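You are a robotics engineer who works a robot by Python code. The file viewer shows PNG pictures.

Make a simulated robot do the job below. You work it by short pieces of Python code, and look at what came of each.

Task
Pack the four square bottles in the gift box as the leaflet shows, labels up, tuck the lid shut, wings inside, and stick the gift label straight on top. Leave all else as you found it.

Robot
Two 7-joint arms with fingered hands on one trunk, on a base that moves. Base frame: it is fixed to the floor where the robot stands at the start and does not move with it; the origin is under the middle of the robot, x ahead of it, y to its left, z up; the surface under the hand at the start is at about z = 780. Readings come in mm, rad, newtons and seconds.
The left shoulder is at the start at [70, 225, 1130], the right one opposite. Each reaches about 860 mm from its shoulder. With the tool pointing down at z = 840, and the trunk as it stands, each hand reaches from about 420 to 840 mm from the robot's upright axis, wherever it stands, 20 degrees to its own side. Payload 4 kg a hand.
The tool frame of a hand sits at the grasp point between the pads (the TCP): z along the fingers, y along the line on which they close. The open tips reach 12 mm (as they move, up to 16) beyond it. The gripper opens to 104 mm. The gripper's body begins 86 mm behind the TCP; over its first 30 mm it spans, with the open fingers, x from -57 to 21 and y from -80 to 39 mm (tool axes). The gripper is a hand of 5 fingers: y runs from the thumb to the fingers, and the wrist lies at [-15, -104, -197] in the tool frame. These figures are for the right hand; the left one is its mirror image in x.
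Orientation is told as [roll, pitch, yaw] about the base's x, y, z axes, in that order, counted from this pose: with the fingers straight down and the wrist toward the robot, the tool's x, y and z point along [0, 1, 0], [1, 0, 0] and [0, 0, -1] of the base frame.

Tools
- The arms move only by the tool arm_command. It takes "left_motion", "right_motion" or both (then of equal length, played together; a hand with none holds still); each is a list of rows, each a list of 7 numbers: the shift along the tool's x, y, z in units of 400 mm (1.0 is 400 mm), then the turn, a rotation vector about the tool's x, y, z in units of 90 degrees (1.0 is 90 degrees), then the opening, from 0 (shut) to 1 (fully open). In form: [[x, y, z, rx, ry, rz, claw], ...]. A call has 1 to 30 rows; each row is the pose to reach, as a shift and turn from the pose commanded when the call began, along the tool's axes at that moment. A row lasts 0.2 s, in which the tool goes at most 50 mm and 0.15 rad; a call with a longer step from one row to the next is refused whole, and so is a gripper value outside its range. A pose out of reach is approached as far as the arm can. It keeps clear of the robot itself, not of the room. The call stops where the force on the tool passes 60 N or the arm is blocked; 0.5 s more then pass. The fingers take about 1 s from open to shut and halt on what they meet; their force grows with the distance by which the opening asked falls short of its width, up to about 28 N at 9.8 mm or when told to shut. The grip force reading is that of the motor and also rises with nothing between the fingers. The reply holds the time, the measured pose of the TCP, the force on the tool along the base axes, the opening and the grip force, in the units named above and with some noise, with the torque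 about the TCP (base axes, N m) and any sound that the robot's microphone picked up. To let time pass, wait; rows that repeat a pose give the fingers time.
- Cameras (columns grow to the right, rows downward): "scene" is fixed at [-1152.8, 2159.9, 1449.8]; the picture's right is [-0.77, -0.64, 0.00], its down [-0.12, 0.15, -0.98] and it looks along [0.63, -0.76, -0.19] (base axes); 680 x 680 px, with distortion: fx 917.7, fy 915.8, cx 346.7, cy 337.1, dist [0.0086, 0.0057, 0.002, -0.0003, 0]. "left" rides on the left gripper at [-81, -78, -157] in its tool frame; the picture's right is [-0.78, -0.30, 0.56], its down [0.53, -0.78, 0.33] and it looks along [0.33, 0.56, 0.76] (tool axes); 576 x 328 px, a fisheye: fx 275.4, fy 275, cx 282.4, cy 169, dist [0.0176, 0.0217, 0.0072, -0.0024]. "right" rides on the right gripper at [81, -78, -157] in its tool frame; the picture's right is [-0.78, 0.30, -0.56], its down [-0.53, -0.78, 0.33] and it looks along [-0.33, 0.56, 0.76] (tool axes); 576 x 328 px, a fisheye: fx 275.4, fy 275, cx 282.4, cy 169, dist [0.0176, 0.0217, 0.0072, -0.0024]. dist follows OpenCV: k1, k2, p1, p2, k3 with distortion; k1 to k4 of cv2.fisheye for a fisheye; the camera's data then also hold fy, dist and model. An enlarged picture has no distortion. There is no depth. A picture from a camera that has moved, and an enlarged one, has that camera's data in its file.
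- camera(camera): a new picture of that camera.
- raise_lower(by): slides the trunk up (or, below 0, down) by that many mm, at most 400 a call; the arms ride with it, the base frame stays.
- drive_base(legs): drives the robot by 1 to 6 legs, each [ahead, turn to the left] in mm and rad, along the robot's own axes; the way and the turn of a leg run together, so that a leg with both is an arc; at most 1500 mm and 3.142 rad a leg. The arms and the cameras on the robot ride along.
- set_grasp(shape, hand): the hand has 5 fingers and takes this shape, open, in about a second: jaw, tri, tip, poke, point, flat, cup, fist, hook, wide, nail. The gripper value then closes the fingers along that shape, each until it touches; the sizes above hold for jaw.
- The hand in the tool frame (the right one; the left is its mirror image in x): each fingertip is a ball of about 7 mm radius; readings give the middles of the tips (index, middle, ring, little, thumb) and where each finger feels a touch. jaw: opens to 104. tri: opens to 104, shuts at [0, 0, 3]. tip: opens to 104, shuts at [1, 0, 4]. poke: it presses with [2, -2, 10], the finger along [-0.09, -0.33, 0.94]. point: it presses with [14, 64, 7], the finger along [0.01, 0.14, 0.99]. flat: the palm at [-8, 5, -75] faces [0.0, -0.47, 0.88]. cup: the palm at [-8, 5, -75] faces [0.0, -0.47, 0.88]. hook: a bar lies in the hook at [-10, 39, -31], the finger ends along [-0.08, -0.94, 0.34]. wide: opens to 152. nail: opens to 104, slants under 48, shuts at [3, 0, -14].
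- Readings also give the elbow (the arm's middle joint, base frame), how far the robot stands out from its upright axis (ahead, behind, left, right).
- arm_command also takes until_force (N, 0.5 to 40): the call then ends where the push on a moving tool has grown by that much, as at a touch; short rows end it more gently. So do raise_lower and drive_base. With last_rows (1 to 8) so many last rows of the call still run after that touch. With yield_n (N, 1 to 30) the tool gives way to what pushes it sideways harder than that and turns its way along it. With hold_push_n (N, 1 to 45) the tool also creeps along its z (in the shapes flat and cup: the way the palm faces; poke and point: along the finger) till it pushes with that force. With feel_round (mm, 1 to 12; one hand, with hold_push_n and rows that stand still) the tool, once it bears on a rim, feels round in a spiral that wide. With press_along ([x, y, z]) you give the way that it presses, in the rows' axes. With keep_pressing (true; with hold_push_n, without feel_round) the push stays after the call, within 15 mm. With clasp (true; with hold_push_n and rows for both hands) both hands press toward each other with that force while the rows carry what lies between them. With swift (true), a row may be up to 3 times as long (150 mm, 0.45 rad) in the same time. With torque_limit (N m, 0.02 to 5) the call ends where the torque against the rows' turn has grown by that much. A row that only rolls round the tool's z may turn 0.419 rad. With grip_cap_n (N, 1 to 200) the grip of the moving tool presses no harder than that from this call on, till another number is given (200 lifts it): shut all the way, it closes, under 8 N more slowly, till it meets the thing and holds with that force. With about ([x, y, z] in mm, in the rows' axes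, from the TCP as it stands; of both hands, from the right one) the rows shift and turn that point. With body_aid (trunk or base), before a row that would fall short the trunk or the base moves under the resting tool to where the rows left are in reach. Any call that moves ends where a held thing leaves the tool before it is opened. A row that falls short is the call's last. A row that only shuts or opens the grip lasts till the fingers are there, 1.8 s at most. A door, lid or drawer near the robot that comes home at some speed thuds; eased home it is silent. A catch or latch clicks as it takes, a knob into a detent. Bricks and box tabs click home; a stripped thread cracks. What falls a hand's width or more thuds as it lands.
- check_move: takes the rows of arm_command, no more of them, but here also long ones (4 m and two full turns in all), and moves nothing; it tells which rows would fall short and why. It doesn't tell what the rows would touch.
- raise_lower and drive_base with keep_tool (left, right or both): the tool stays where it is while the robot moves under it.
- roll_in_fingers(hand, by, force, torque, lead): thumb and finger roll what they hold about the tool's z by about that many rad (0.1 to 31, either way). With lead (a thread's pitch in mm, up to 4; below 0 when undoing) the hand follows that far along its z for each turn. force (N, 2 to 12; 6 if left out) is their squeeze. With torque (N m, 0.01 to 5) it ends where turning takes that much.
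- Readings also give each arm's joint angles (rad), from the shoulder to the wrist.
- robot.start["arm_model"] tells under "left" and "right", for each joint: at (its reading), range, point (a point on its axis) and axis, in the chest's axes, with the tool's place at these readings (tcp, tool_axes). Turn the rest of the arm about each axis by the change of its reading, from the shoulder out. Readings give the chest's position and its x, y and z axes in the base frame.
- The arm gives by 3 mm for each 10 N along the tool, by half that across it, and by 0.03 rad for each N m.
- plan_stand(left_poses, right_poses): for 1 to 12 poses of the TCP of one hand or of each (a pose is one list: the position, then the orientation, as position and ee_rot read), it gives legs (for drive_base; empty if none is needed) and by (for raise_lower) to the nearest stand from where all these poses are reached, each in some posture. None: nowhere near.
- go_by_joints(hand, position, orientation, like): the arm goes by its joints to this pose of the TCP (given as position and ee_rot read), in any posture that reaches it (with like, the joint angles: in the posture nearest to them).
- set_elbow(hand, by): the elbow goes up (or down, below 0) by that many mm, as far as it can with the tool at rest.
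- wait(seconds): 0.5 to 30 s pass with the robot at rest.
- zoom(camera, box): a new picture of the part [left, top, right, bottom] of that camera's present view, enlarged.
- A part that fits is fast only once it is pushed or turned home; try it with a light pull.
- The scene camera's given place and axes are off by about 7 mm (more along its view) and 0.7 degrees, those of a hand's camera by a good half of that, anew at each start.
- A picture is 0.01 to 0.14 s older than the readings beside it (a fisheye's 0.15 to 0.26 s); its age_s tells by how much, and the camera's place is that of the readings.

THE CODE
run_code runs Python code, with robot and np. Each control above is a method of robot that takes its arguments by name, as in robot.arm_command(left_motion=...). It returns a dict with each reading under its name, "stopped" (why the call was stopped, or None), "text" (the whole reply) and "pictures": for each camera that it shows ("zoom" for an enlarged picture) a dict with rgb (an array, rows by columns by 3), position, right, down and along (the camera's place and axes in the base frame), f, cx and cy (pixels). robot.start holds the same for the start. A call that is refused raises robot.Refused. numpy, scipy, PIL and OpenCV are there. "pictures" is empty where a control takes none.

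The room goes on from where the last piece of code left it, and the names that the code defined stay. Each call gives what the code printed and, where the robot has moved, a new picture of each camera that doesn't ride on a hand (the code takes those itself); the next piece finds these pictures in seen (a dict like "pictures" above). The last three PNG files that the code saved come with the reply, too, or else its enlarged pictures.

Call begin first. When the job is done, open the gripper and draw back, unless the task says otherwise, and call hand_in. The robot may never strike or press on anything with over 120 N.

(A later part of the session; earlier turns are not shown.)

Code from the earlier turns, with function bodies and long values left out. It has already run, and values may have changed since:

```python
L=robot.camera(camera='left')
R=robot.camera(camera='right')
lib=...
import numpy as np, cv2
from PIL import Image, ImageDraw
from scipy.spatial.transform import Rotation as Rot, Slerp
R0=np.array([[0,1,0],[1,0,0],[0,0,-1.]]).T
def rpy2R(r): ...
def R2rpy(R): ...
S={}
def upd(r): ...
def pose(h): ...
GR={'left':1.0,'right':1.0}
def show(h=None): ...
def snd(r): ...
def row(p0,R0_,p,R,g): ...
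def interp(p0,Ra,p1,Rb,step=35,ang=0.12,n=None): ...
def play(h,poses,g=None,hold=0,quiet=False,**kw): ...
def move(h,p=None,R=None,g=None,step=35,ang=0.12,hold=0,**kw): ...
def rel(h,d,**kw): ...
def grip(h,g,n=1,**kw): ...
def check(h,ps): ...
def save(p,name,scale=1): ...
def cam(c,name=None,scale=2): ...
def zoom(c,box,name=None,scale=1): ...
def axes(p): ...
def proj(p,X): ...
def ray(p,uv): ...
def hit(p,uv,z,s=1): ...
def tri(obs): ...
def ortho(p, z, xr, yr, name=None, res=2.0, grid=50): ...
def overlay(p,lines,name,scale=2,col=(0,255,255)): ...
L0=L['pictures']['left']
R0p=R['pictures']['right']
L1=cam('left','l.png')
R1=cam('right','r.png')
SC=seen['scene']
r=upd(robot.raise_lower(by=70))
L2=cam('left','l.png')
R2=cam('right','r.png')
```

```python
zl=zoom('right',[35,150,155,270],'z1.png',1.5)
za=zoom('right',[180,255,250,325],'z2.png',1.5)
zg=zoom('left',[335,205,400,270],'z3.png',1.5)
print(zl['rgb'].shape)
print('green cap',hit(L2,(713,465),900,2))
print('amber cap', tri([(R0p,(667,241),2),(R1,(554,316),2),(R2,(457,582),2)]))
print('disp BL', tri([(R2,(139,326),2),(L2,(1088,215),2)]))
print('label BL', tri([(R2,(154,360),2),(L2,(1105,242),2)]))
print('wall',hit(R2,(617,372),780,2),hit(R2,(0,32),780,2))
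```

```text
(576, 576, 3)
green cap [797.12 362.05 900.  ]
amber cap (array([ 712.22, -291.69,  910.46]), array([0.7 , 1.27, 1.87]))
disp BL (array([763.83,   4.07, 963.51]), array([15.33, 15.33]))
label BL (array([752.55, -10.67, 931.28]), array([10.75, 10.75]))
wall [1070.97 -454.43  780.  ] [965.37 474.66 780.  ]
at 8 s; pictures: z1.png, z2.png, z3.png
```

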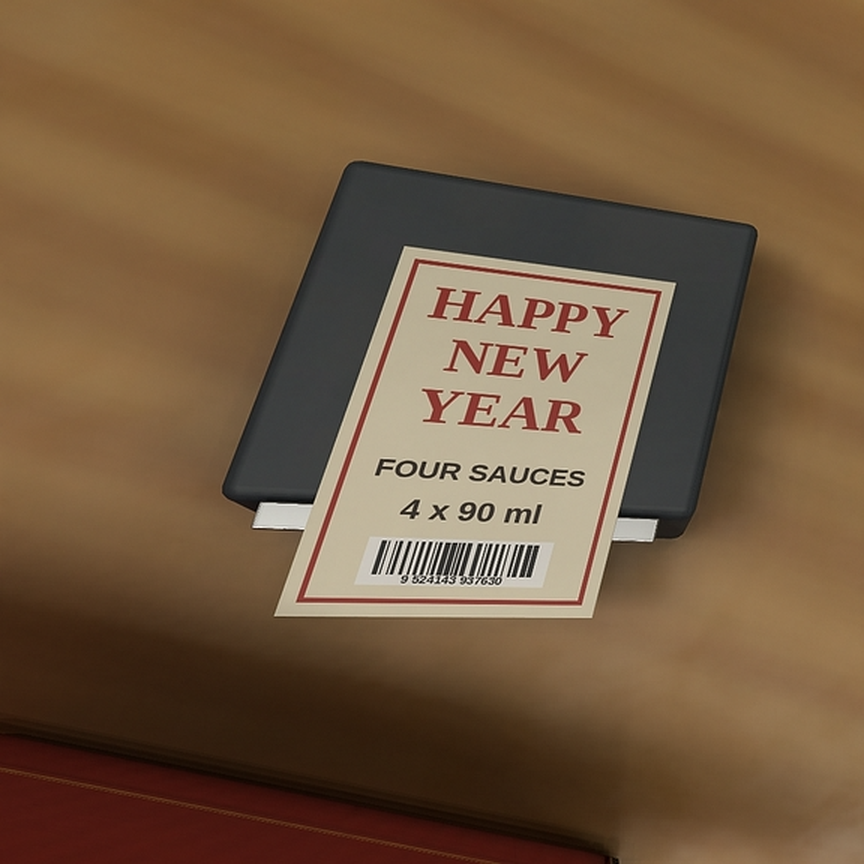

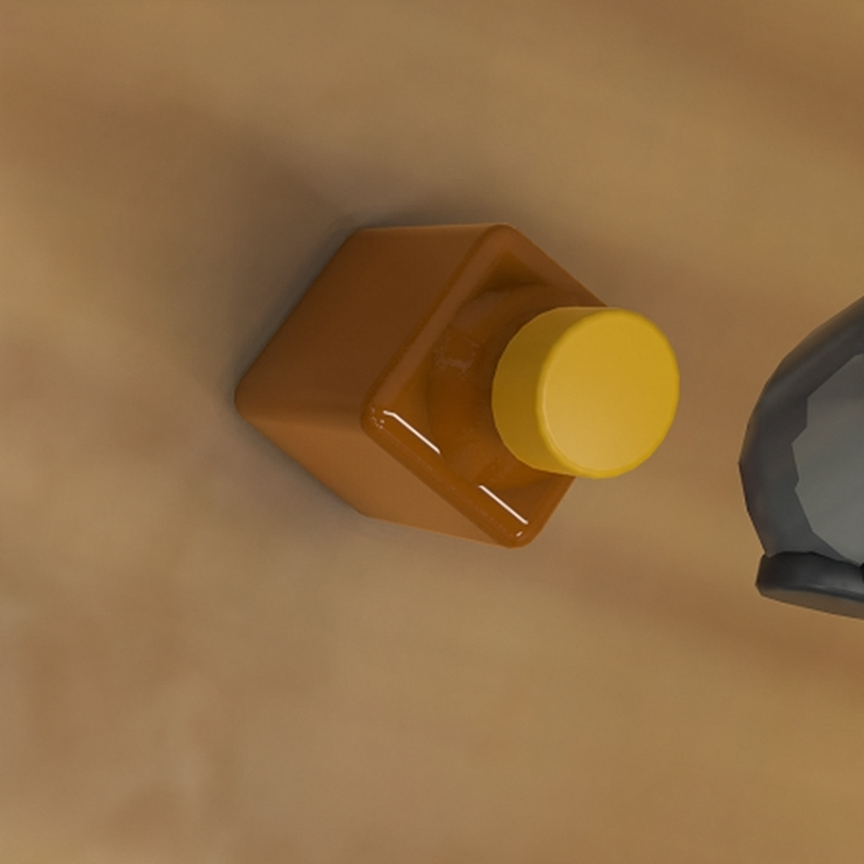

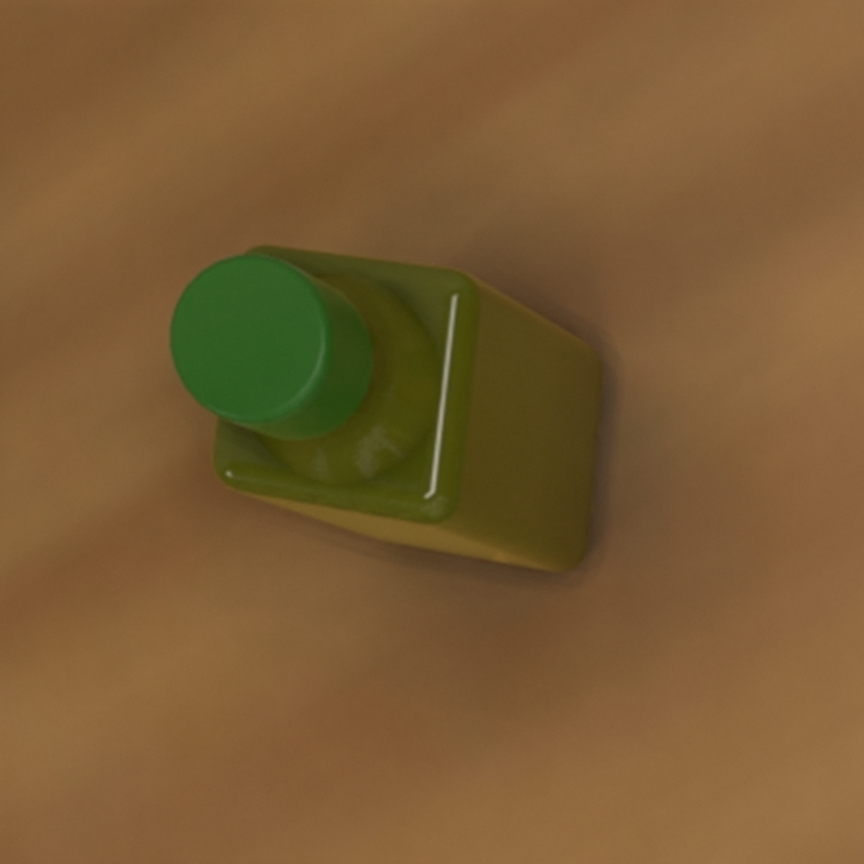

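```python
def zoom_at(c,X,half,name=None,scale=1.5,base=None):
    b=base or cam(c)
    u=proj(b,X)[0]
    H,W=b['rgb'].shape[:2]
    half=min(half,H//2)
    cx=np.clip(u[0],half,W-half);cy=np.clip(u[1],half,H-half)
    z=zoom(c,[cx-half,cy-half,cx+half,cy+half],name,scale)
    if c!='scene':
        p,Rr=pose(c); z['tp']=p; z['tR']=Rr
    z['cam']=c
    return z
print(hit(R2,(185,435),830,2),hit(L2,(1105,242),830,2),hit(R2,(154,360),830,2))
print(hit(R2,(220,513),830,2),hit(R2,(240,376),830,2),hit(R2,(128,499),830,2))
check('right',[([720,-150,1130],[0,0,np.pi/2]),([800,-100,1130],[0,0,np.pi/2]),([800,-50,1130],[0,0,np.pi*0.75])])
check('right',[([720,-50,1130],[0,0,-np.pi/4]),([720,-50,1130],[0,0,-np.pi/2])])
```

```text
[721.49 -44.75 830.  ] [786.94 -73.22 830.  ] [761.36  15.35 830.  ]
[ 679.8  -104.05  830.  ] [793.08 -58.3  830.  ] [649.36 -30.63 830.  ]
right hand would fall short: row 1, 2, 3 (row 1: joint 4 at its end (1 is at the shoulder); short by 12.0 mm and 0.262 rad; no clear posture reaches the last pose from here; it does with the base 300.0 mm ahead and 0.0 to the left; with body_aid the robot looks for a place from which the rows are in reach)
right fingertips at the last pose, as now bent (base frame): [[755.0, -11.0, 1130.0], [766.0, 2.0, 1129.0], [778.0, 14.0, 1133.0], [790.0, 23.0, 1152.0], [842.0, -90.0, 1131.0]]
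right hand would fall short: row 2 (row 2: the arm is stretched; short by 0.0 mm and 0.524 rad; no clear posture reaches the last pose from here; it does with the base 200.0 mm ahead and 0.0 to the left; it does with the tool turned by [0.367, -0.367, 0.0] rad about the base axes; with body_aid the robot looks for a place from which the rows are in reach)
right fingertips at the last pose, as now bent (base frame): [[726.0, -106.0, 1130.0], [709.0, -107.0, 1129.0], [692.0, -107.0, 1132.0], [677.0, -105.0, 1151.0], [720.0, 11.0, 1131.0]]
at 8 s; pictures: scene
```

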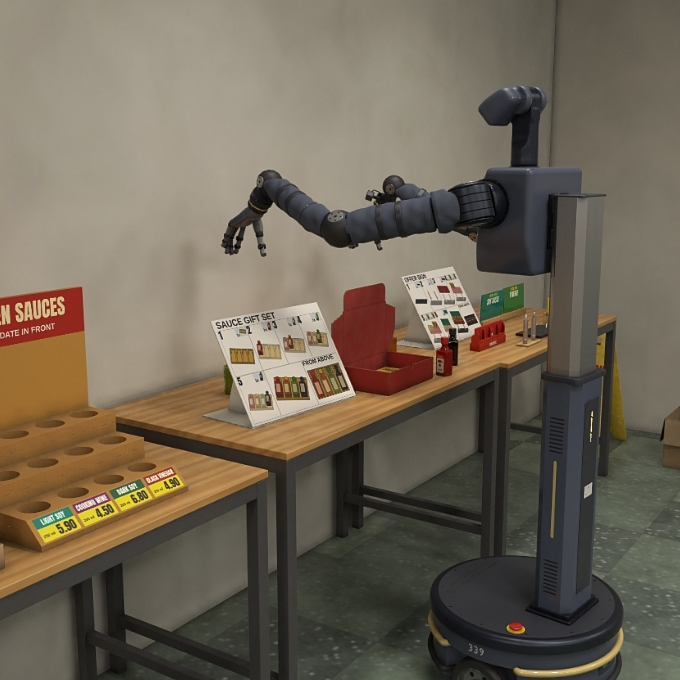

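```python
lib2=r'''
from scipy.optimize import least_squares
AM=robot.start['arm_model']
def fk(h,q,chest=None,yaw=None):
    m=AM[h];Rr=np.eye(3);t=np.zeros(3);pts=[]
    for i in range(7):
        a=np.array(m['axis'][i]);pt=np.array(m['point'][i])
        pts.append(Rr@pt+t)
        d=q[i]-m['at'][i];a=a/np.linalg.norm(a)
        K=np.array([[0,-a[2],a[1]],[a[2],0,-a[0]],[-a[1],a[0],0]])
        Ri=np.eye(3)+np.sin(d)*K+(1-np.cos(d))*K@K
        t=Rr@(pt-Ri@pt)+t;Rr=Rr@Ri
    p=Rr@np.array(m['tcp'])+t;Rt=Rr@np.array(m['tool_axes']).T
    if chest is None: c=np.array(S['chest position']);C=np.array(S['chest axes']).T
    else: c=np.array(chest,float);C=Rot.from_euler('z',yaw or 0).as_matrix()
    return C@p+c,C@Rt,np.array(pts)@C.T+c
def ik(h,p,R,q0=None,chest=None,yaw=None,w=2.):
    rg=np.array(AM[h]['range'])
    if np.array(R).shape==(3,): R=rpy2R(R)
    if q0 is None: q0=np.array(S[h+'_joint angles'])
    q0=np.clip(q0,rg[:,0]+1e-3,rg[:,1]-1e-3)
    def f(q):
        a,b,_=fk(h,q,chest,yaw)
        return np.r_[a-p,300*Rot.from_matrix(b@R.T).as_rotvec(),w*(q-q0)]
    s=least_squares(f,q0,bounds=(rg[:,0],rg[:,1]),max_nfev=60)
    return s.x,np.linalg.norm(s.fun[:6])
def ikall(h,p,R,chest=None,yaw=None,n=14,pr=True):
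    rg=np.array(AM[h]['range']);rng=np.random.default_rng(0);out=[]
    for i in range(n):
        q0=None if i==0 else rg[:,0]+(rg[:,1]-rg[:,0])*(0.15+0.7*rng.random(7))
        q,e=ik(h,p,R,q0,chest,yaw,w=0.5)
        if e<2:
            mg=np.min(np.minimum(q-rg[:,0],rg[:,1]-q));out.append((mg,q,fk(h,q,chest,yaw)[2][3]))
    out.sort(key=lambda a:-a[0])
    if pr:
        for o in out[:5]: print('  marg %.2f'%o[0],o[1],'elbow',o[2].round())
        if not out: print('  none')
    return out
'''
exec(lib2)
for h in('left','right'):
    a,b,pts=fk(h,S[h+'_joint angles']);print(a,S[h+'_position'],R2rpy(b));print(pts)
    print(np.linalg.norm(pts[3]-pts[1]),np.linalg.norm(pts[5]-pts[3]))
print('table front',hit(R1,(0,498),780,2),hit(R1,(400,655),780,2),hit(L1,(845,650),780,2),hit(L1,(1150,370),780,2))
print(hit(SC,(287,459),780),hit(SC,(499,364),780))
print('black',tri([(R1,(545,585),2),(SC,(453,330))]), hit(R1,(480,565),780,2))
for zc in (1130,1250,1350):
  for cx in (0,80):
    print(zc,cx); ikall('right',np.array([505,50,815]),[0,0,np.pi/2+0.115],chest=[cx,0,zc],n=6)
```

```text
[ 741.2   330.14 1201.33] [742.7, 329.7, 1201.3] [0. 0. 0.]
[[  68.8   154.4  1351.57]
 [  68.8   224.4  1351.59]
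 [ 149.73  276.9  1329.16]
 [ 349.25  387.89 1289.21]
 [ 446.43  384.46 1317.1 ]
 [ 636.75  344.89 1398.68]
 [ 669.84  344.95 1354.77]]
330.5671151132817 310.6238173905578
[ 739.88 -202.66 1178.57] [741.1, -202.5, 1177.4] [-0.  0. -0.]
[[  68.8  -155.6  1351.47]
 [  68.8  -225.6  1351.45]
 [ 156.32 -256.66 1317.07]
 [ 369.85 -317.75 1250.46]
 [ 462.62 -292.96 1282.16]
 [ 635.79 -217.58 1375.95]
 [ 668.82 -217.6  1331.99]]
330.64106579049474 310.6526618168151
table front [348.97  41.7  780.  ] [ 394.2  -325.12  780.  ] [318.   197.57 780.  ] [ 386.91 -166.84  780.  ]
[219.77 713.65 780.  ] [ 351.28 -449.04  780.  ]
black (array([ 493.38, -382.68,  887.14]), array([1.53, 1.53])) [ 505.74 -367.45  780.  ]
1130 0
  marg 0.61 [ 0.93  0.23 -0.97  1.44 -1.83  1.36  2.39] elbow [ 337. -284.  944.]
  marg 0.53 [ 0.83  0.15 -0.81  1.44  1.18 -1.48 -0.79] elbow [ 322. -261.  919.]
  marg 0.00 [ 1.93  0.01 -2.57  1.44  0.22  0.5   1.46] elbow [ 385. -217. 1230.]
1130 80
  marg 0.58 [ 0.76  0.28 -0.93  1.77  1.17 -1.43 -0.57] elbow [ 380. -300.  905.]
  marg 0.47 [ 0.67  0.2  -0.8   1.77 -2.06  1.54  2.52] elbow [ 363. -278.  883.]
  marg 0.00 [ 2.03  0.02 -2.57  1.77  0.47  0.27  1.24] elbow [ 453. -220. 1261.]
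1250 0
  marg 0.56 [ 0.74  0.15 -0.94  1.22 -1.95  1.23  2.14] elbow [ 301. -260. 1016.]
  marg 0.52 [ 0.7   0.12 -0.84  1.22  1.11 -1.29 -1.03] elbow [ 291. -248. 1006.]
  marg 0.00 [ 1.61 -0.02 -2.57  1.22  0.16  0.45  1.36] elbow [ 400. -209. 1246.]
1250 80
  marg 0.68 [ 0.61  0.27 -1.01  1.57  1.1  -1.21 -0.79] elbow [ 344. -298.  992.]
  marg 0.59 [ 0.49  0.19 -0.82  1.57 -2.17  1.34  2.27] elbow [ 316. -271.  968.]
  marg 0.00 [ 1.68  0.02 -2.57  1.57  0.39  0.18  1.13] elbow [ 480. -220. 1268.]
1350 0
  marg 0.42 [ 0.66  0.02 -0.86  0.86 -2.    1.1   1.85] elbow [ 282. -216. 1097.]
  marg 0.40 [ 0.63 -0.01 -0.77  0.86  1.07 -1.13 -1.32] elbow [ 276. -209. 1092.]
  marg 0.15 [ 1.26 -0.02 -2.42  0.86 -0.15  0.52  1.43] elbow [ 379. -204. 1236.]
1350 80
  marg 0.59 [ 0.51  0.19 -0.99  1.27  1.08 -1.05 -1.04] elbow [ 319. -270. 1069.]
  marg 0.54 [ 0.44  0.14 -0.86  1.27 -2.16  1.13  2.05] elbow [ 301. -255. 1057.]
  marg 0.00 [ 1.38 -0.01 -2.57  1.27  0.31  0.22  1.08] elbow [ 471. -211. 1272.]
at 8 s; pictures: none, as the robot has not moved
```

```python
LC=np.array([722,-45,825.])
CV={'right':[],'left':[]}
def calview(h,p,rpy,name=None):
    q,e=ik(h,np.array(p,float),rpy)
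    if e>3: print('skip',p,rpy,e); return
    r=move(h,p,rpy,quiet=True,hold=1)
    upd(robot.wait(seconds=0.5))
    b=cam(h); z=zoom_at(h,LC,65,name,1,base=b); z['base']=b
    CV[h].append(z); print(h,S[h+'_position'],S[h+'_ee_rot'],proj(b,LC))
calview('right',[740,-200,1170],[0,0,0])
calview('right',[740,-90,1140],[0,0,0.0])
calview('right',[690,-40,1140],[0,0,0.6])
calview('right',[660,-60,1150],[0,-0.2,1.2])
calview('right',[760,-160,1130],[0,0.,-0.5])
calview('right',[700,-260,1130],[0.3,0.,0.3])
calview('right',[760,-250,1100],[0.2,0.1,-0.3])
def sheet(ps,name,cols=4,sz=400):
    rows=(len(ps)+cols-1)//cols;im=Image.new('RGB',(cols*sz,rows*sz))
    for i,p in enumerate(ps): im.paste(Image.fromarray(p['rgb'] if isinstance(p,dict) else p).resize((sz,sz),Image.LANCZOS),((i%cols)*sz,(i//cols)*sz))
    im.save(name)
sheet(CV['right'],'s.png')
save(CV['right'][-1]['base'],'r.png',2)
```

```text
right [741.4, -199.2, 1170.4] [-0.001, 0.0, 0.0] [[ 93.26 218.33]]
right [739.0, -88.6, 1143.0] [-0.001, 0.0, 0.0] [[150.09 248.7 ]]
right [690.0, -40.6, 1140.1] [0.001, -0.005, 0.597] [[193.76 247.  ]]
right [661.0, -59.1, 1149.1] [0.001, -0.2, 1.2] [[196.22 280.21]]
right [759.2, -160.7, 1129.6] [0.005, 0.001, -0.494] [[108.34 274.19]]
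right [699.3, -258.7, 1131.1] [0.3, -0.001, 0.295] [[148.54 187.51]]
right [759.2, -250.4, 1099.7] [0.192, 0.099, -0.295] [[ 91.32 249.19]]
at 25 s; pictures: scene, s.png, r.png
```

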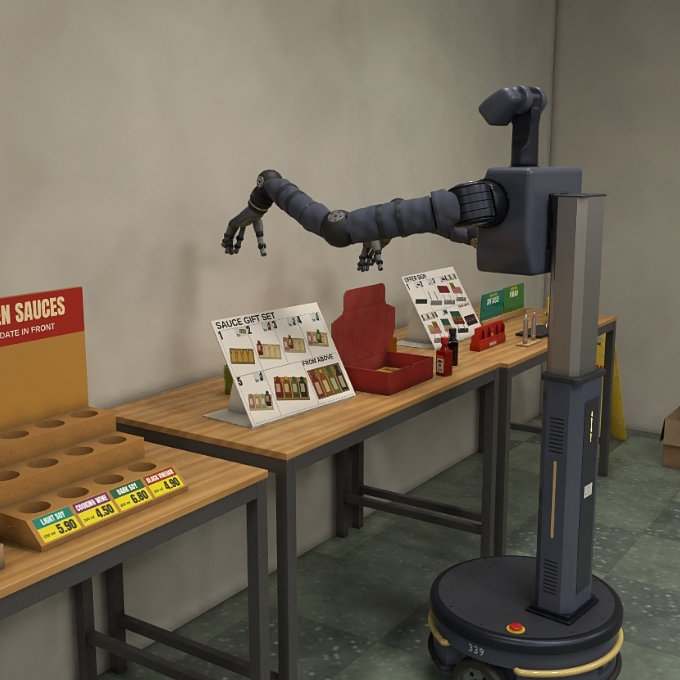

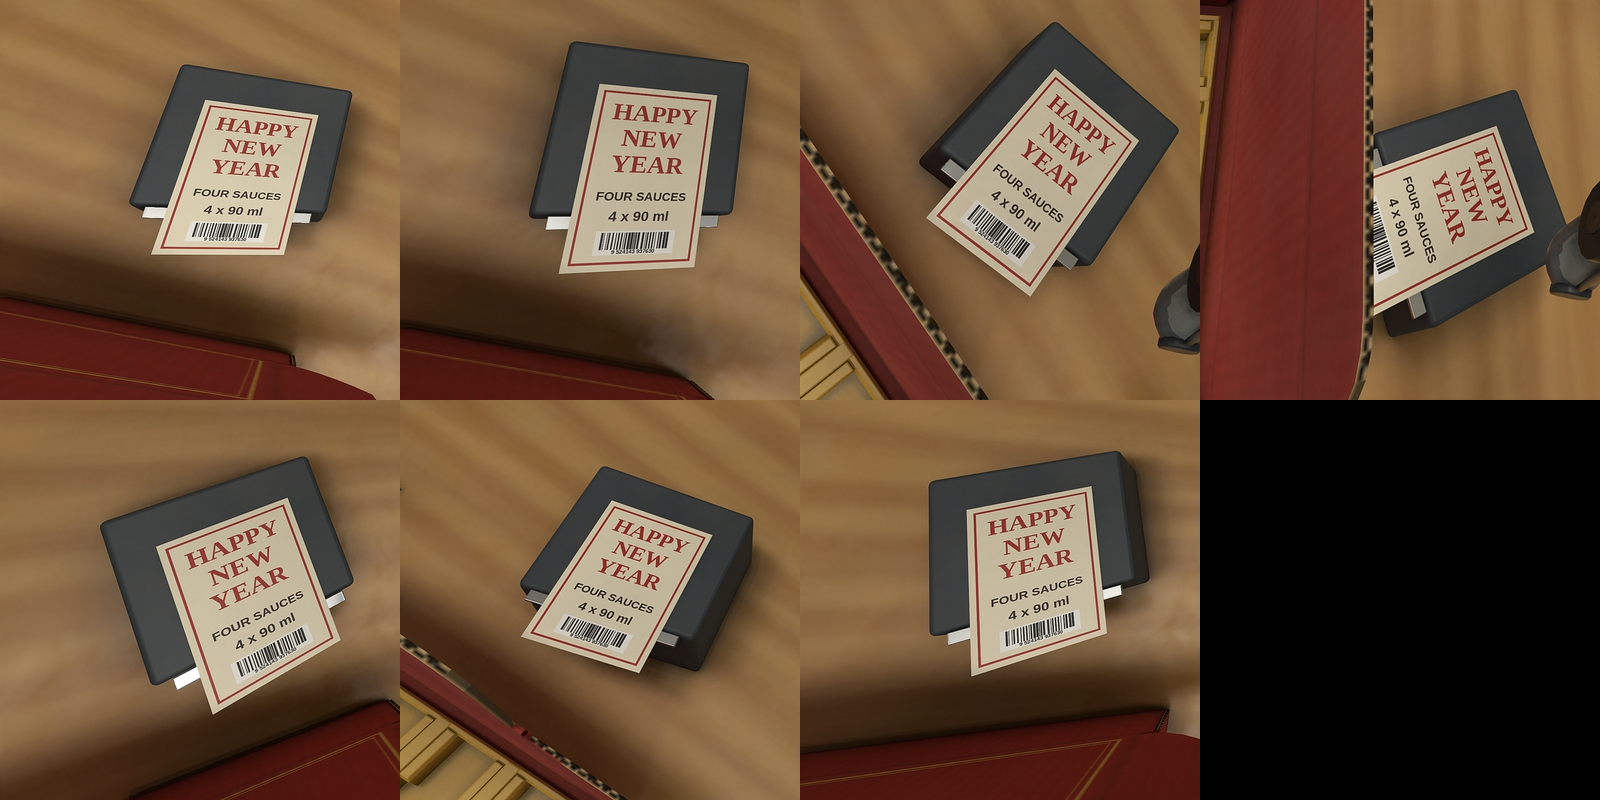

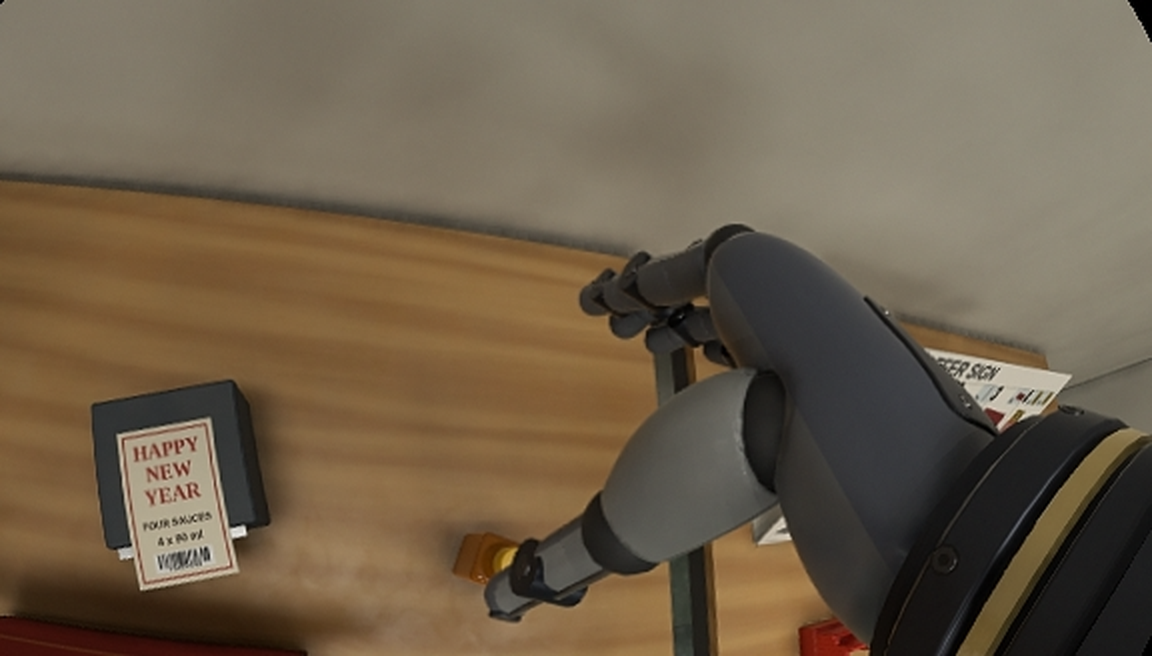

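```python
move('right',[600,-380,1150],[0,0,0],quiet=True)
calview('left',[740,160,1150],[0,0,0])
calview('left',[740,20,1140],[0,0,0.0])
calview('left',[690,-20,1140],[0,0,-0.6])
calview('left',[680,10,1150],[0,-0.1,-1.0])
calview('left',[760,80,1130],[0,0.,0.5])
calview('left',[700,190,1140],[-0.3,0.,-0.3])
calview('left',[760,170,1120],[-0.2,0.1,0.3])
sheet(CV['left'],'s.png')
save(CV['left'][-1]['base'],'l.png',2)
```

```text
left [737.6, 159.6, 1150.7] [0.0, 0.001, 0.001] [[495.18 198.53]]
left [739.5, 19.8, 1140.2] [0.0, 0.001, 0.001] [[426.03 242.17]]
left [691.1, -17.8, 1141.2] [0.003, -0.004, -0.601] [[380.82 230.34]]
left [678.1, 9.6, 1147.9] [-0.002, -0.099, -1.004] [[376.8 236.3]]
left [760.7, 79.3, 1131.0] [0.002, 0.001, 0.505] [[462.17 277.02]]
left [702.5, 188.6, 1140.4] [-0.306, -0.007, -0.301] [[424.16 185.07]]
left [759.1, 171.9, 1119.3] [-0.191, 0.101, 0.295] [[478.38 249.14]]
at 44 s; pictures: scene, s.png, l.png
```

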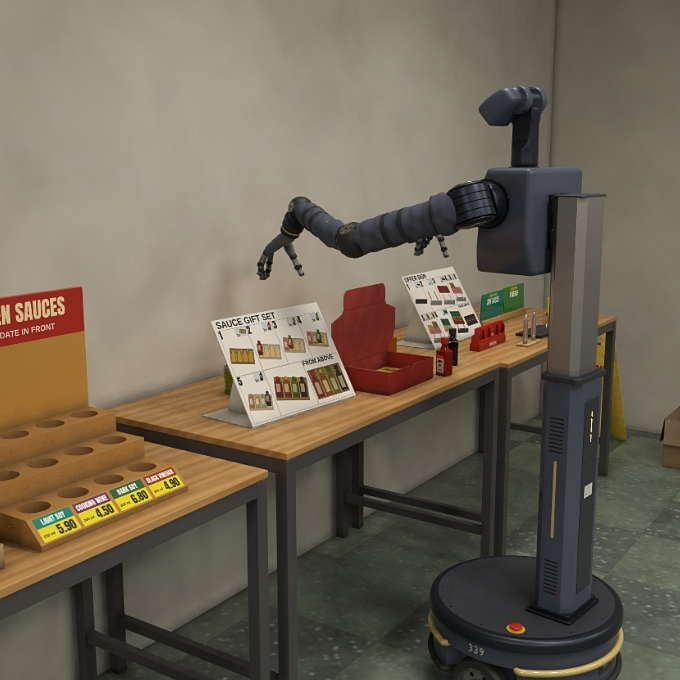

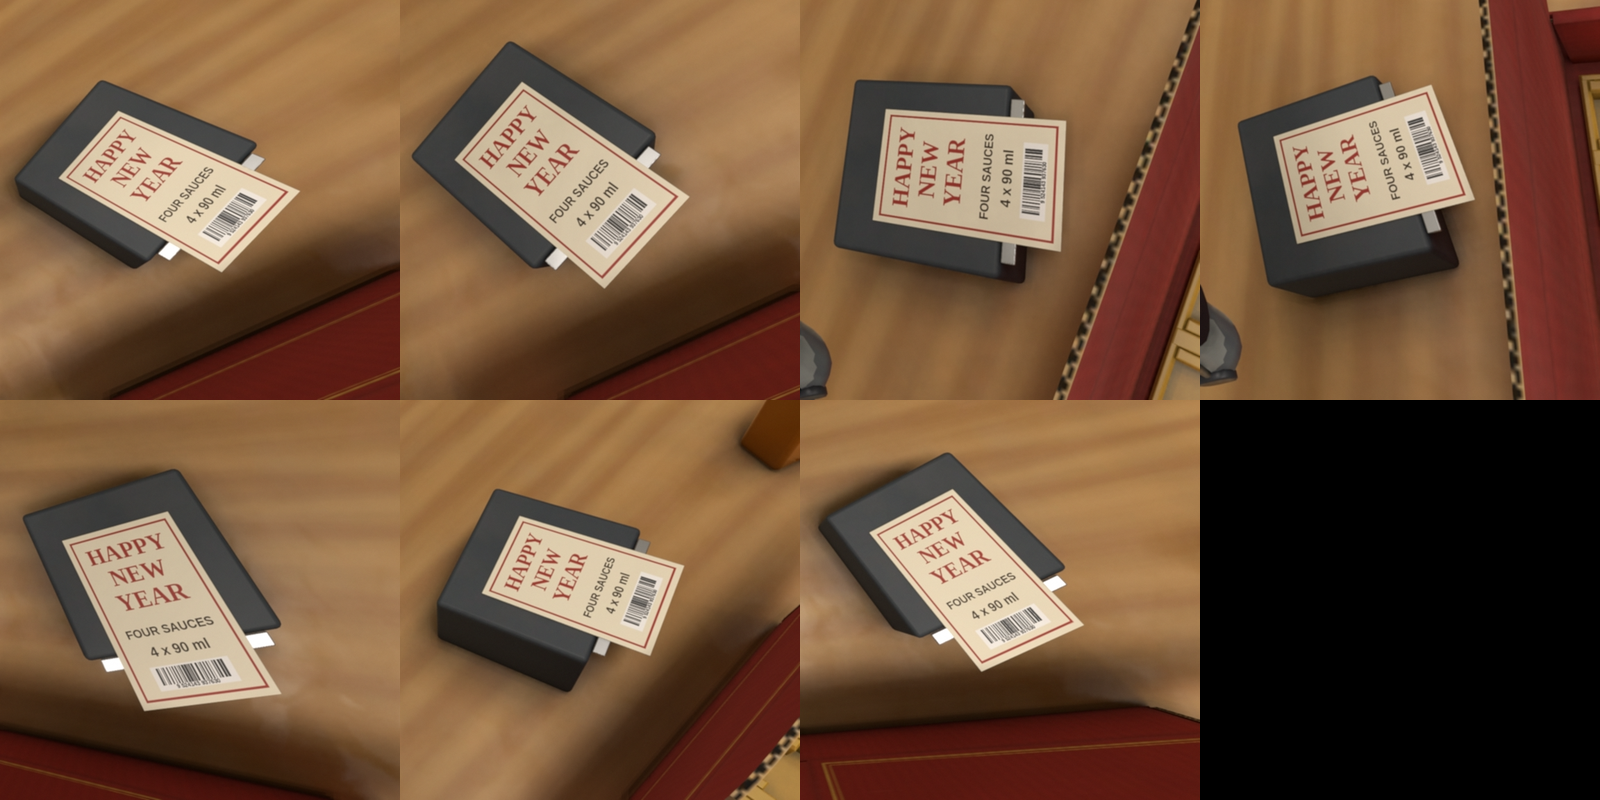

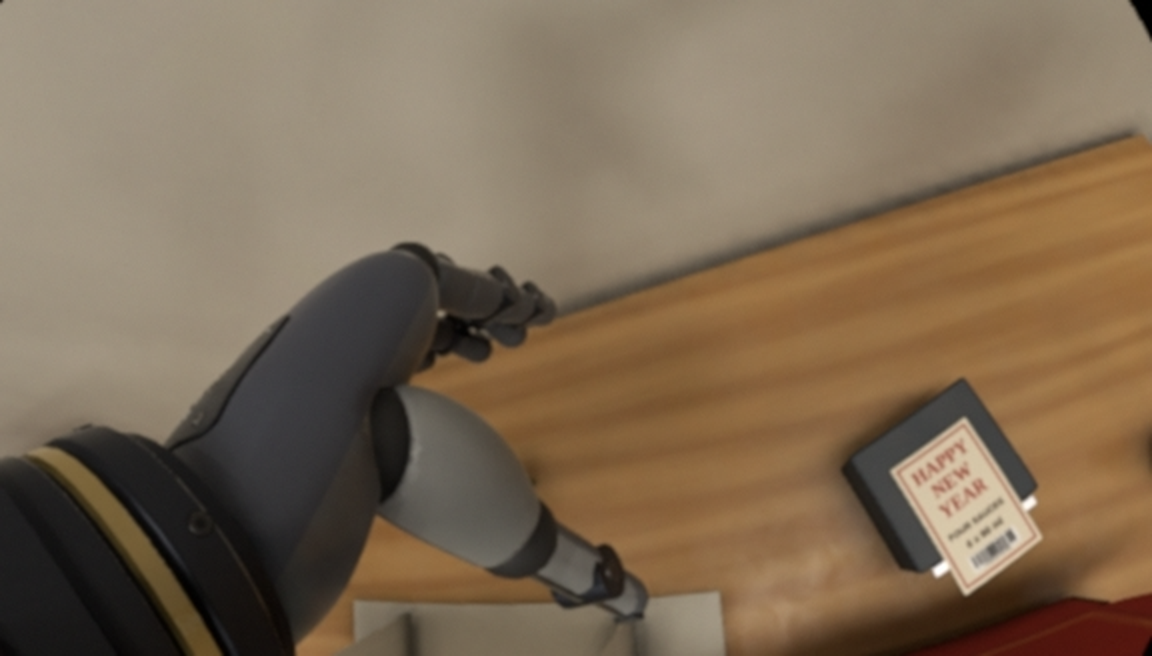

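```python
from scipy.ndimage import map_coordinates, gaussian_filter
# corners (top-left, top-right, bottom-right, bottom-left of the text) in sheet coords
cr={0:[(204,100),(318,115),(284,255),(152,254)],1:[(599,84),(718,91),(694,267),(559,273)],2:[(1055,69),(1139,137),(1031,296),(927,217)],
    4:[(156,546),(288,498),(341,641),(213,713)],5:[(612,501),(712,535),(639,672),(521,636)],6:[(967,510),(1092,487),(1107,633),(972,675)]}
cl={0:[(59,178),(118,111),(300,190),(222,271)],1:[(455,159),(521,82),(690,197),(604,288)],2:[(872,220),(886,109),(1066,121),(1061,251)],3:[(1296,243),(1274,135),(1432,85),(1474,200)],
    4:[(63,540),(168,512),(281,693),(144,710)],5:[(482,591),(519,516),(684,565),(651,655)],6:[(869,531),(952,489),(1084,624),(982,671)]}
def refine_quad(img,Q,w=4):
    g=gaussian_filter(img[...,2].astype(float),0.8);lines=[]
    Q=np.array(Q,float);c=Q.mean(0)
    for i in range(4):
        a,b=Q[i],Q[(i+1)%4];t=(b-a)/np.linalg.norm(b-a);n=np.array([t[1],-t[0]])
        if n@(a-c)<0:n=-n
        pts=[]
        for s in np.linspace(0.06,0.94,50):
            ss=np.arange(-w,w,0.1);P=a+(b-a)*s+ss[:,None]*n
            v=np.gradient(map_coordinates(g,[P[:,1],P[:,0]],order=3,prefilter=False))
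            k=np.argmin(v);pts.append(P[k])
        pts=np.array(pts,np.float32);l=cv2.fitLine(pts,cv2.DIST_HUBER,0.3,0.01,0.01).ravel();lines.append(l)
    out=[]
    for i in range(4):
        l1,l2=lines[i-1],lines[i];s=np.linalg.solve(np.array([l1[:2],-l2[:2]]).T,l2[2:]-l1[2:]);out.append(l1[2:]+s[0]*l1[:2])
    return np.array(out)
OBS=[]
for h,cc in(('right',cr),('left',cl)):
    for i,Q in cc.items():
        z=CV[h][i];Q=(np.array(Q)-[(i%4)*400,(i//4)*400]+.5)*576/400-.5
        Qr=refine_quad(z['rgb'],Q,3);OBS.append((h,z,Qr)); 
        print(h,i,np.abs(Qr-Q).max().round(1),end='; ')
def corr(p,h,c):
    q=dict(p);A=axes(p);
    q['position']=np.array(p['position'])+A.T@c[:3]
    A2=(A.T@Rot.from_rotvec(c[3:6]).as_matrix()).T
    q['right'],q['down'],q['along']=A2
    return q
def res(x,prior=True):
    X=x[:12].reshape(4,3);r=[]
    for h,z,Q in OBS:
        c=x[12:18] if h=='right' else x[18:24]
        r.append(((proj(corr(z,h,c),X)-Q)/z['f']*450).ravel())  # ~mm
    r=np.concatenate(r)
    if prior: r=np.r_[r/0.4,x[12:15]/3,x[15:18]/0.006,x[18:21]/3,x[21:24]/0.006]
    return r
X0=np.array([tri([(z,Q[k]) for h,z,Q in OBS])[0] for k in range(4)])
x0=np.r_[X0.ravel(),np.zeros(12)]
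print('\nbefore',np.std(res(x0,False)))
s=least_squares(res,x0,x_scale=np.r_[np.ones(15),[.002]*3,np.ones(3),[.002]*3]);print('after',np.std(res(s.x,False)))
XL=s.x[:12].reshape(4,3);print(XL,[np.linalg.norm(XL[i]-XL[i-1]) for i in range(4)])
print(s.x[12:15],np.degrees(s.x[15:18]),s.x[18:21],np.degrees(s.x[21:24]))
cov=np.linalg.inv(s.jac.T@s.jac);sd=np.sqrt(np.diag(cov));print(sd[:3],sd[12:15],np.degrees(sd[15:18]))
print(res(s.x,False).reshape(-1,4,2).mean(1).T)
CAL={'right':s.x[12:18].copy(),'left':s.x[18:24].copy()}
```

```text
right 0 2.2; right 1 4.3; right 2 4.6; right 4 2.1; right 5 1.6; right 6 2.0; left 0 1.6; left 1 1.4; left 2 1.0; left 3 1.8; left 4 2.4; left 5 2.6; left 6 1.5; 
before 3.153593281274275
after 0.8463317713067798
[[ 752.95    8.62  857.6 ]
 [ 781.15  -61.26  856.85]
 [ 676.23 -103.51  855.41]
 [ 648.12  -33.52  856.38]] [np.float64(112.98450640991429), np.float64(75.35934181505993), np.float64(113.11753675551408), np.float64(75.42700484928721)]
[-5.66  8.07 -0.  ] [0.43 0.25 0.51] [ 5.48 -4.4  -1.49] [-0.34 -0.08  0.32]
[0.21 0.17 0.48] [1.01 1.12 0.74] [0.12 0.13 0.09]
[[-0.79  0.88  0.18 -1.96 -0.28  1.94 -1.39 -0.63  0.86 -0.35  0.34  0.6   0.68]
 [ 0.53  0.39 -0.13  0.24 -1.04 -0.06  0.42 -0.7   0.45 -0.9   0.34 -0.25  0.28]]
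at 44 s; pictures: none, as the robot has not moved
```

```python
print(res(s.x,False).reshape(-1,8))
for i in range(4):
    p=cam('left');print(p['position'],np.round(p['along'],4).tolist(),np.round(p['right'],4).tolist())
    r=robot.wait(seconds=0.5);print(r['left_position'],r['left_ee_rot'])
z=CV['left'][0];print({k:v for k,v in z.items() if k not in('rgb','base')});print({k:v for k,v in z['base'].items() if k not in('rgb','base')})
```

```text
[[-0.43  0.61 -0.73  0.92 -1.07  0.52 -0.94  0.07]
 [ 1.23  0.26  0.4   1.32  0.61  0.08  1.26 -0.09]
 [ 0.3   0.13 -0.12  0.1  -0.01 -0.36  0.53 -0.39]
 [-2.11  0.09 -1.61  0.23 -1.82  0.17 -2.28  0.46]
 [-0.47 -0.78 -0.69 -0.75 -0.13 -1.3   0.16 -1.32]
 [ 1.86  0.25  1.71  0.46  2.01 -0.44  2.19 -0.51]
 [-1.37  0.32 -1.65 -0.13 -1.34  0.56 -1.19  0.94]
 [-0.79 -0.57 -1.04 -0.88 -0.38 -0.75 -0.31 -0.59]
 [ 0.66  0.47  0.46  0.33  1.12  0.4   1.18  0.59]
 [-0.49 -0.91 -0.47 -0.86 -0.16 -0.95 -0.29 -0.89]
 [ 0.22  0.45  0.32  0.2   0.41  0.42  0.38  0.29]
 [ 0.53 -0.23  0.22 -0.47  0.68 -0.29  0.98 -0.01]
 [ 0.63  0.42  0.63 -0.31  0.7   0.29  0.75  0.72]]
[ 716.6  105.8 1295.6] [0.3979, 0.316, -0.8613] [-0.0647, -0.9268, -0.3699]
[759.3, 172.1, 1119.0] [-0.191, 0.101, 0.295]
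[ 716.8  106.  1295.3] [0.3977, 0.316, -0.8614] [-0.0646, -0.9269, -0.3699]
[759.2, 172.0, 1119.2] [-0.191, 0.101, 0.295]
[ 716.7  105.9 1295.4] [0.3979, 0.3158, -0.8614] [-0.0647, -0.9269, -0.3698]
[759.2, 172.0, 1119.2] [-0.191, 0.101, 0.295]
[ 716.7  105.9 1295.5] [0.398, 0.3157, -0.8614] [-0.0648, -0.9269, -0.3697]
[759.2, 172.0, 1119.2] [-0.191, 0.101, 0.295]
{'position': array([ 660.4,   76.4, 1308.3]), 'right': array([-0.3 , -0.78, -0.56]), 'down': array([-0.78,  0.54, -0.33]), 'along': array([ 0.56,  0.33, -0.76]), 'f': 612.6, 'cx': -362.6, 'cy': 187.1, 'age_s': 0.224, 'tp': array([ 737.6,  159.6, 1150.7]), 'tR': array([[-0.,  1., -0.],
       [ 1.,  0., -0.],
       [-0., -0., -1.]]), 'cam': 'left'}
{'position': array([ 660.4,   76.4, 1308.3]), 'right': array([-0.3 , -0.78, -0.56]), 'down': array([-0.78,  0.54, -0.33]), 'along': array([ 0.56,  0.33, -0.76]), 'f': 275.4, 'cx': 282.4, 'cy': 169.0, 'fy': 275.0, 'dist': array([ 0.02,  0.02,  0.01, -0.  ]), 'model': 'fisheye', 'age_s': 0.224}
at 46 s; pictures: scene
```

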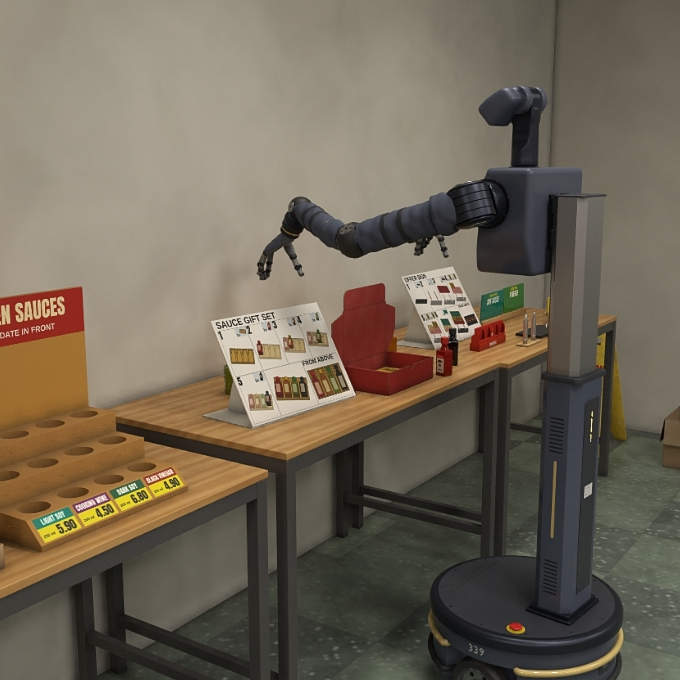

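```python
def tips(h):
    p,Rr=pose(h);return np.array(S[h+'_fingertips'])@Rr.T+p
def circ(p,X,r):
    d=X-np.array(p['position']);d/=np.linalg.norm(d);a=np.cross(d,[0.1,0.2,1]);a/=np.linalg.norm(a);b=np.cross(d,a)
    return np.array([X+r*(np.cos(t)*a+np.sin(t)*b) for t in np.linspace(0,2*np.pi,25)])
def overlay2(p,sets,name,scale=2):
    im=Image.fromarray(p['rgb']);im=im.resize((int(im.width*scale),int(im.height*scale)),Image.LANCZOS);d=ImageDraw.Draw(im)
    for pp,lines,col in sets:
        for L in lines:
            L=np.atleast_2d(np.array(L,float))
            if len(L)==1:
                u=(proj(pp,L)[0]+.5)*scale-.5;d.ellipse([u[0]-3,u[1]-3,u[0]+3,u[1]+3],outline=col);continue
            for a,b in zip(L[:-1],L[1:]):
                u=(proj(pp,np.linspace(a,b,8))+.5)*scale-.5;d.line([tuple(q) for q in u],fill=col,width=1)
    if name: im.save(name)
    return np.array(im)
upd(robot.wait(seconds=0.5))
FT={}
for h in('left','right'):
    z=zoom_at(h,pose(h)[0],110); T=tips(h); FT[h]=(z,T)
    zc=corr(z,h,CAL[h])
    overlay2(z,[(z,[circ(z,t,7) for t in T],(255,0,0)),(zc,[circ(zc,t,7) for t in T],(0,255,255))],h+'.png',2)
```

```text
at 47 s; pictures: scene, left.png, right.png
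```

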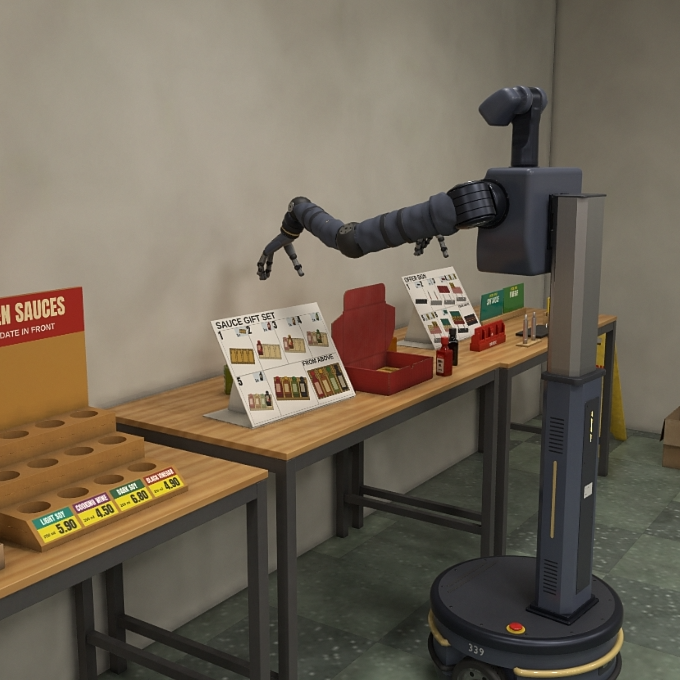

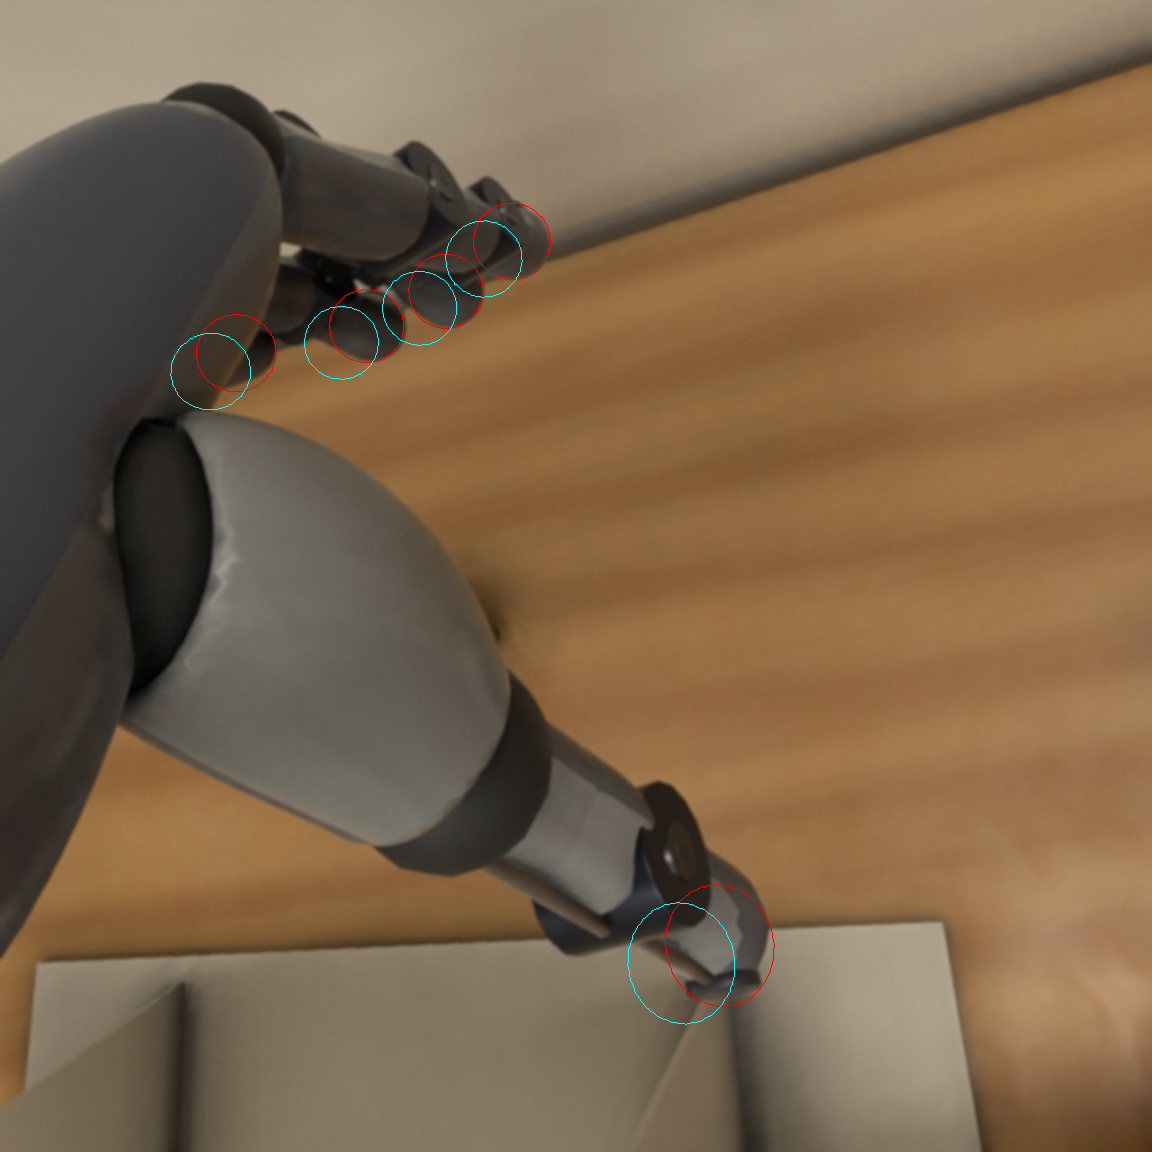

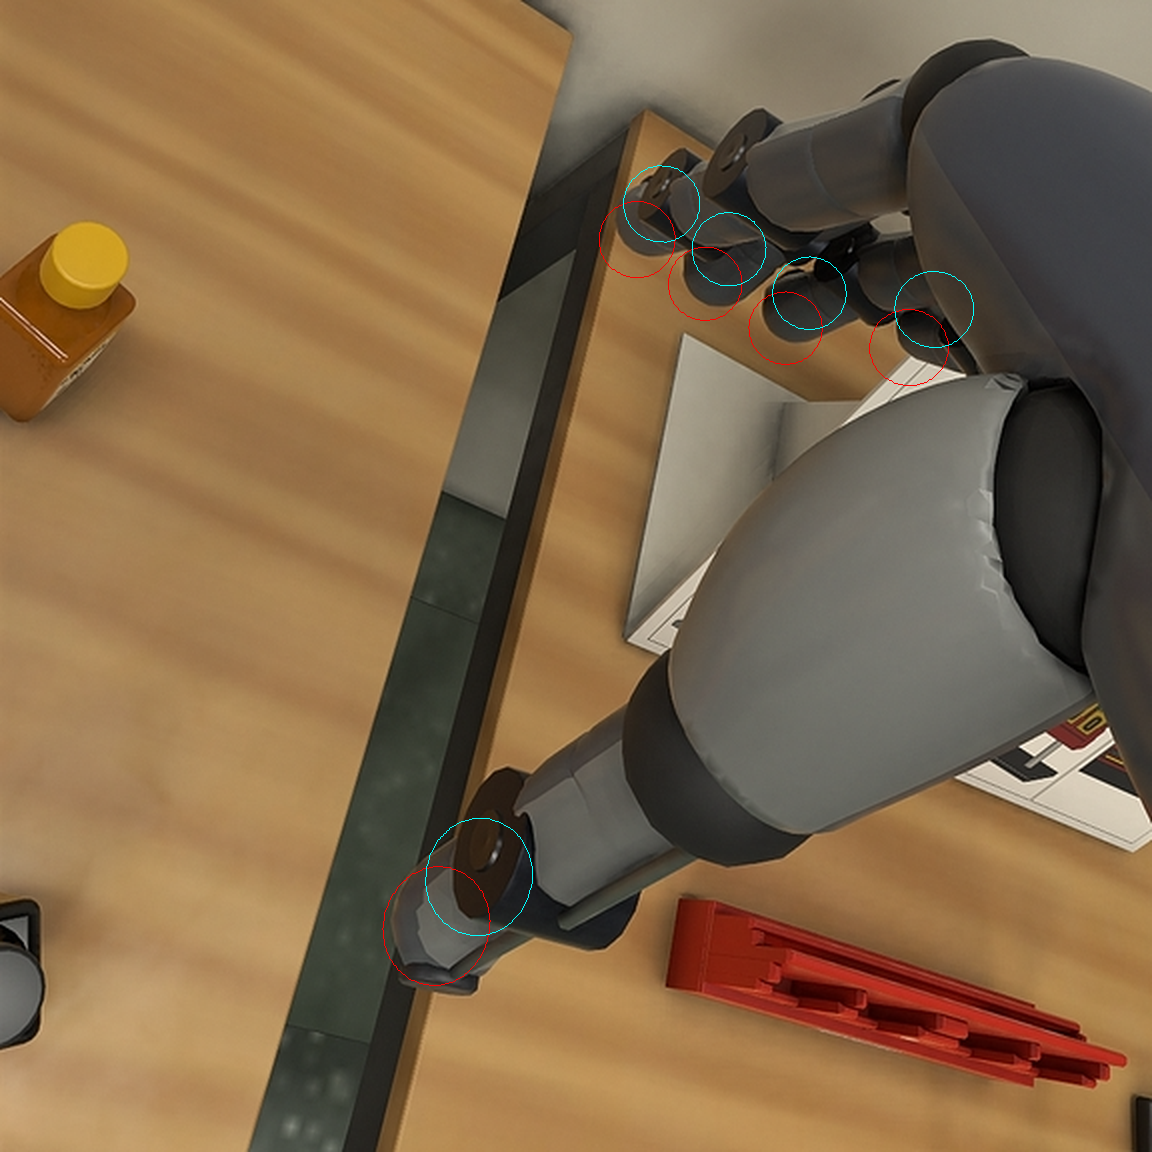

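```python
FO={'left':[(0,(513,243)),(1,(447,291)),(2,(367,326)),(4,(716,938))],'right':[(0,(654,218)),(1,(720,269)),(2,(800,305)),(4,(447,922))]}
def res2(x):
    X=x[:12].reshape(4,3);r=[]
    for h,z,Q in OBS:
        c=x[12:18] if h=='right' else x[18:24]
        e=((proj(corr(z,h,c),X)-Q)/z['f']*450);m=e.mean(0)
        r.append(np.r_[(e-m).ravel()/0.4,m/1.2])
    for h in FO:
        c=x[12:18] if h=='right' else x[18:24];z,T=FT[h]
        for k,uv in FO[h]:
            e=(proj(corr(z,h,c),T[k])[0]-((np.array(uv)+.5)/2-.5))/z['f']*np.linalg.norm(T[k]-z['position'])
            r.append(e/(1.5 if k==4 else 0.8))
    return np.r_[np.concatenate(r),x[12:15]/2.5,x[15:18]/0.005,x[18:21]/2.5,x[21:24]/0.005]
s2=least_squares(res2,s.x,x_scale=np.r_[np.ones(15),[.002]*3,np.ones(3),[.002]*3],loss='soft_l1')
print(np.std(res(s2.x,False)));XL=s2.x[:12].reshape(4,3);print(XL,[np.linalg.norm(XL[i]-XL[i-1]) for i in range(4)])
print(s2.x[12:15],np.degrees(s2.x[15:18]),s2.x[18:21],np.degrees(s2.x[21:24]))
print(res(s2.x,False).reshape(-1,4,2).mean(1).T)
print(res2(s2.x)[-28:])
CAL={'right':s2.x[12:18].copy(),'left':s2.x[18:24].copy()}
_cam=cam;_zoom=zoom
def cam(c,name=None,scale=2):
    p=_cam(c,name,scale); return corr(p,c,CAL[c]) if c in CAL else p
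def zoom(c,box,name=None,scale=1):
    p=_zoom(c,box,name,scale); return corr(p,c,CAL[c]) if c in CAL else p
```

```text
1.0729515713976936
[[ 753.29    8.48  858.43]
 [ 781.64  -61.65  858.52]
 [ 676.51 -104.12  858.48]
 [ 648.18  -34.01  858.64]] [np.float64(113.37417098183508), np.float64(75.64384118963075), np.float64(113.38061996399401), np.float64(75.61766610502225)]
[-2.2   2.22  1.59] [-0.21 -0.13  0.23] [-0.5  -0.36 -3.96] [ 0.02  0.29 -0.36]
[[-0.63  0.78  0.15 -2.3  -0.56  1.04 -1.79 -0.08  1.32 -0.33  0.72  1.53  1.17]
 [ 0.11  0.4   0.21  0.17 -2.07 -0.02  1.15 -1.49 -0.58 -1.94 -0.53  0.21  0.28]]
[-0.69  0.38 -0.53  0.53 -0.15  0.2  -0.64 -0.52 -0.45  0.94  0.07 -0.52  0.31  1.53  1.06 -1.32 -0.88  0.89  0.63 -0.75 -0.46  0.8  -0.2  -0.15 -1.59  0.08
  1.   -1.25]
at 47 s; pictures: none, as the robot has not moved
```

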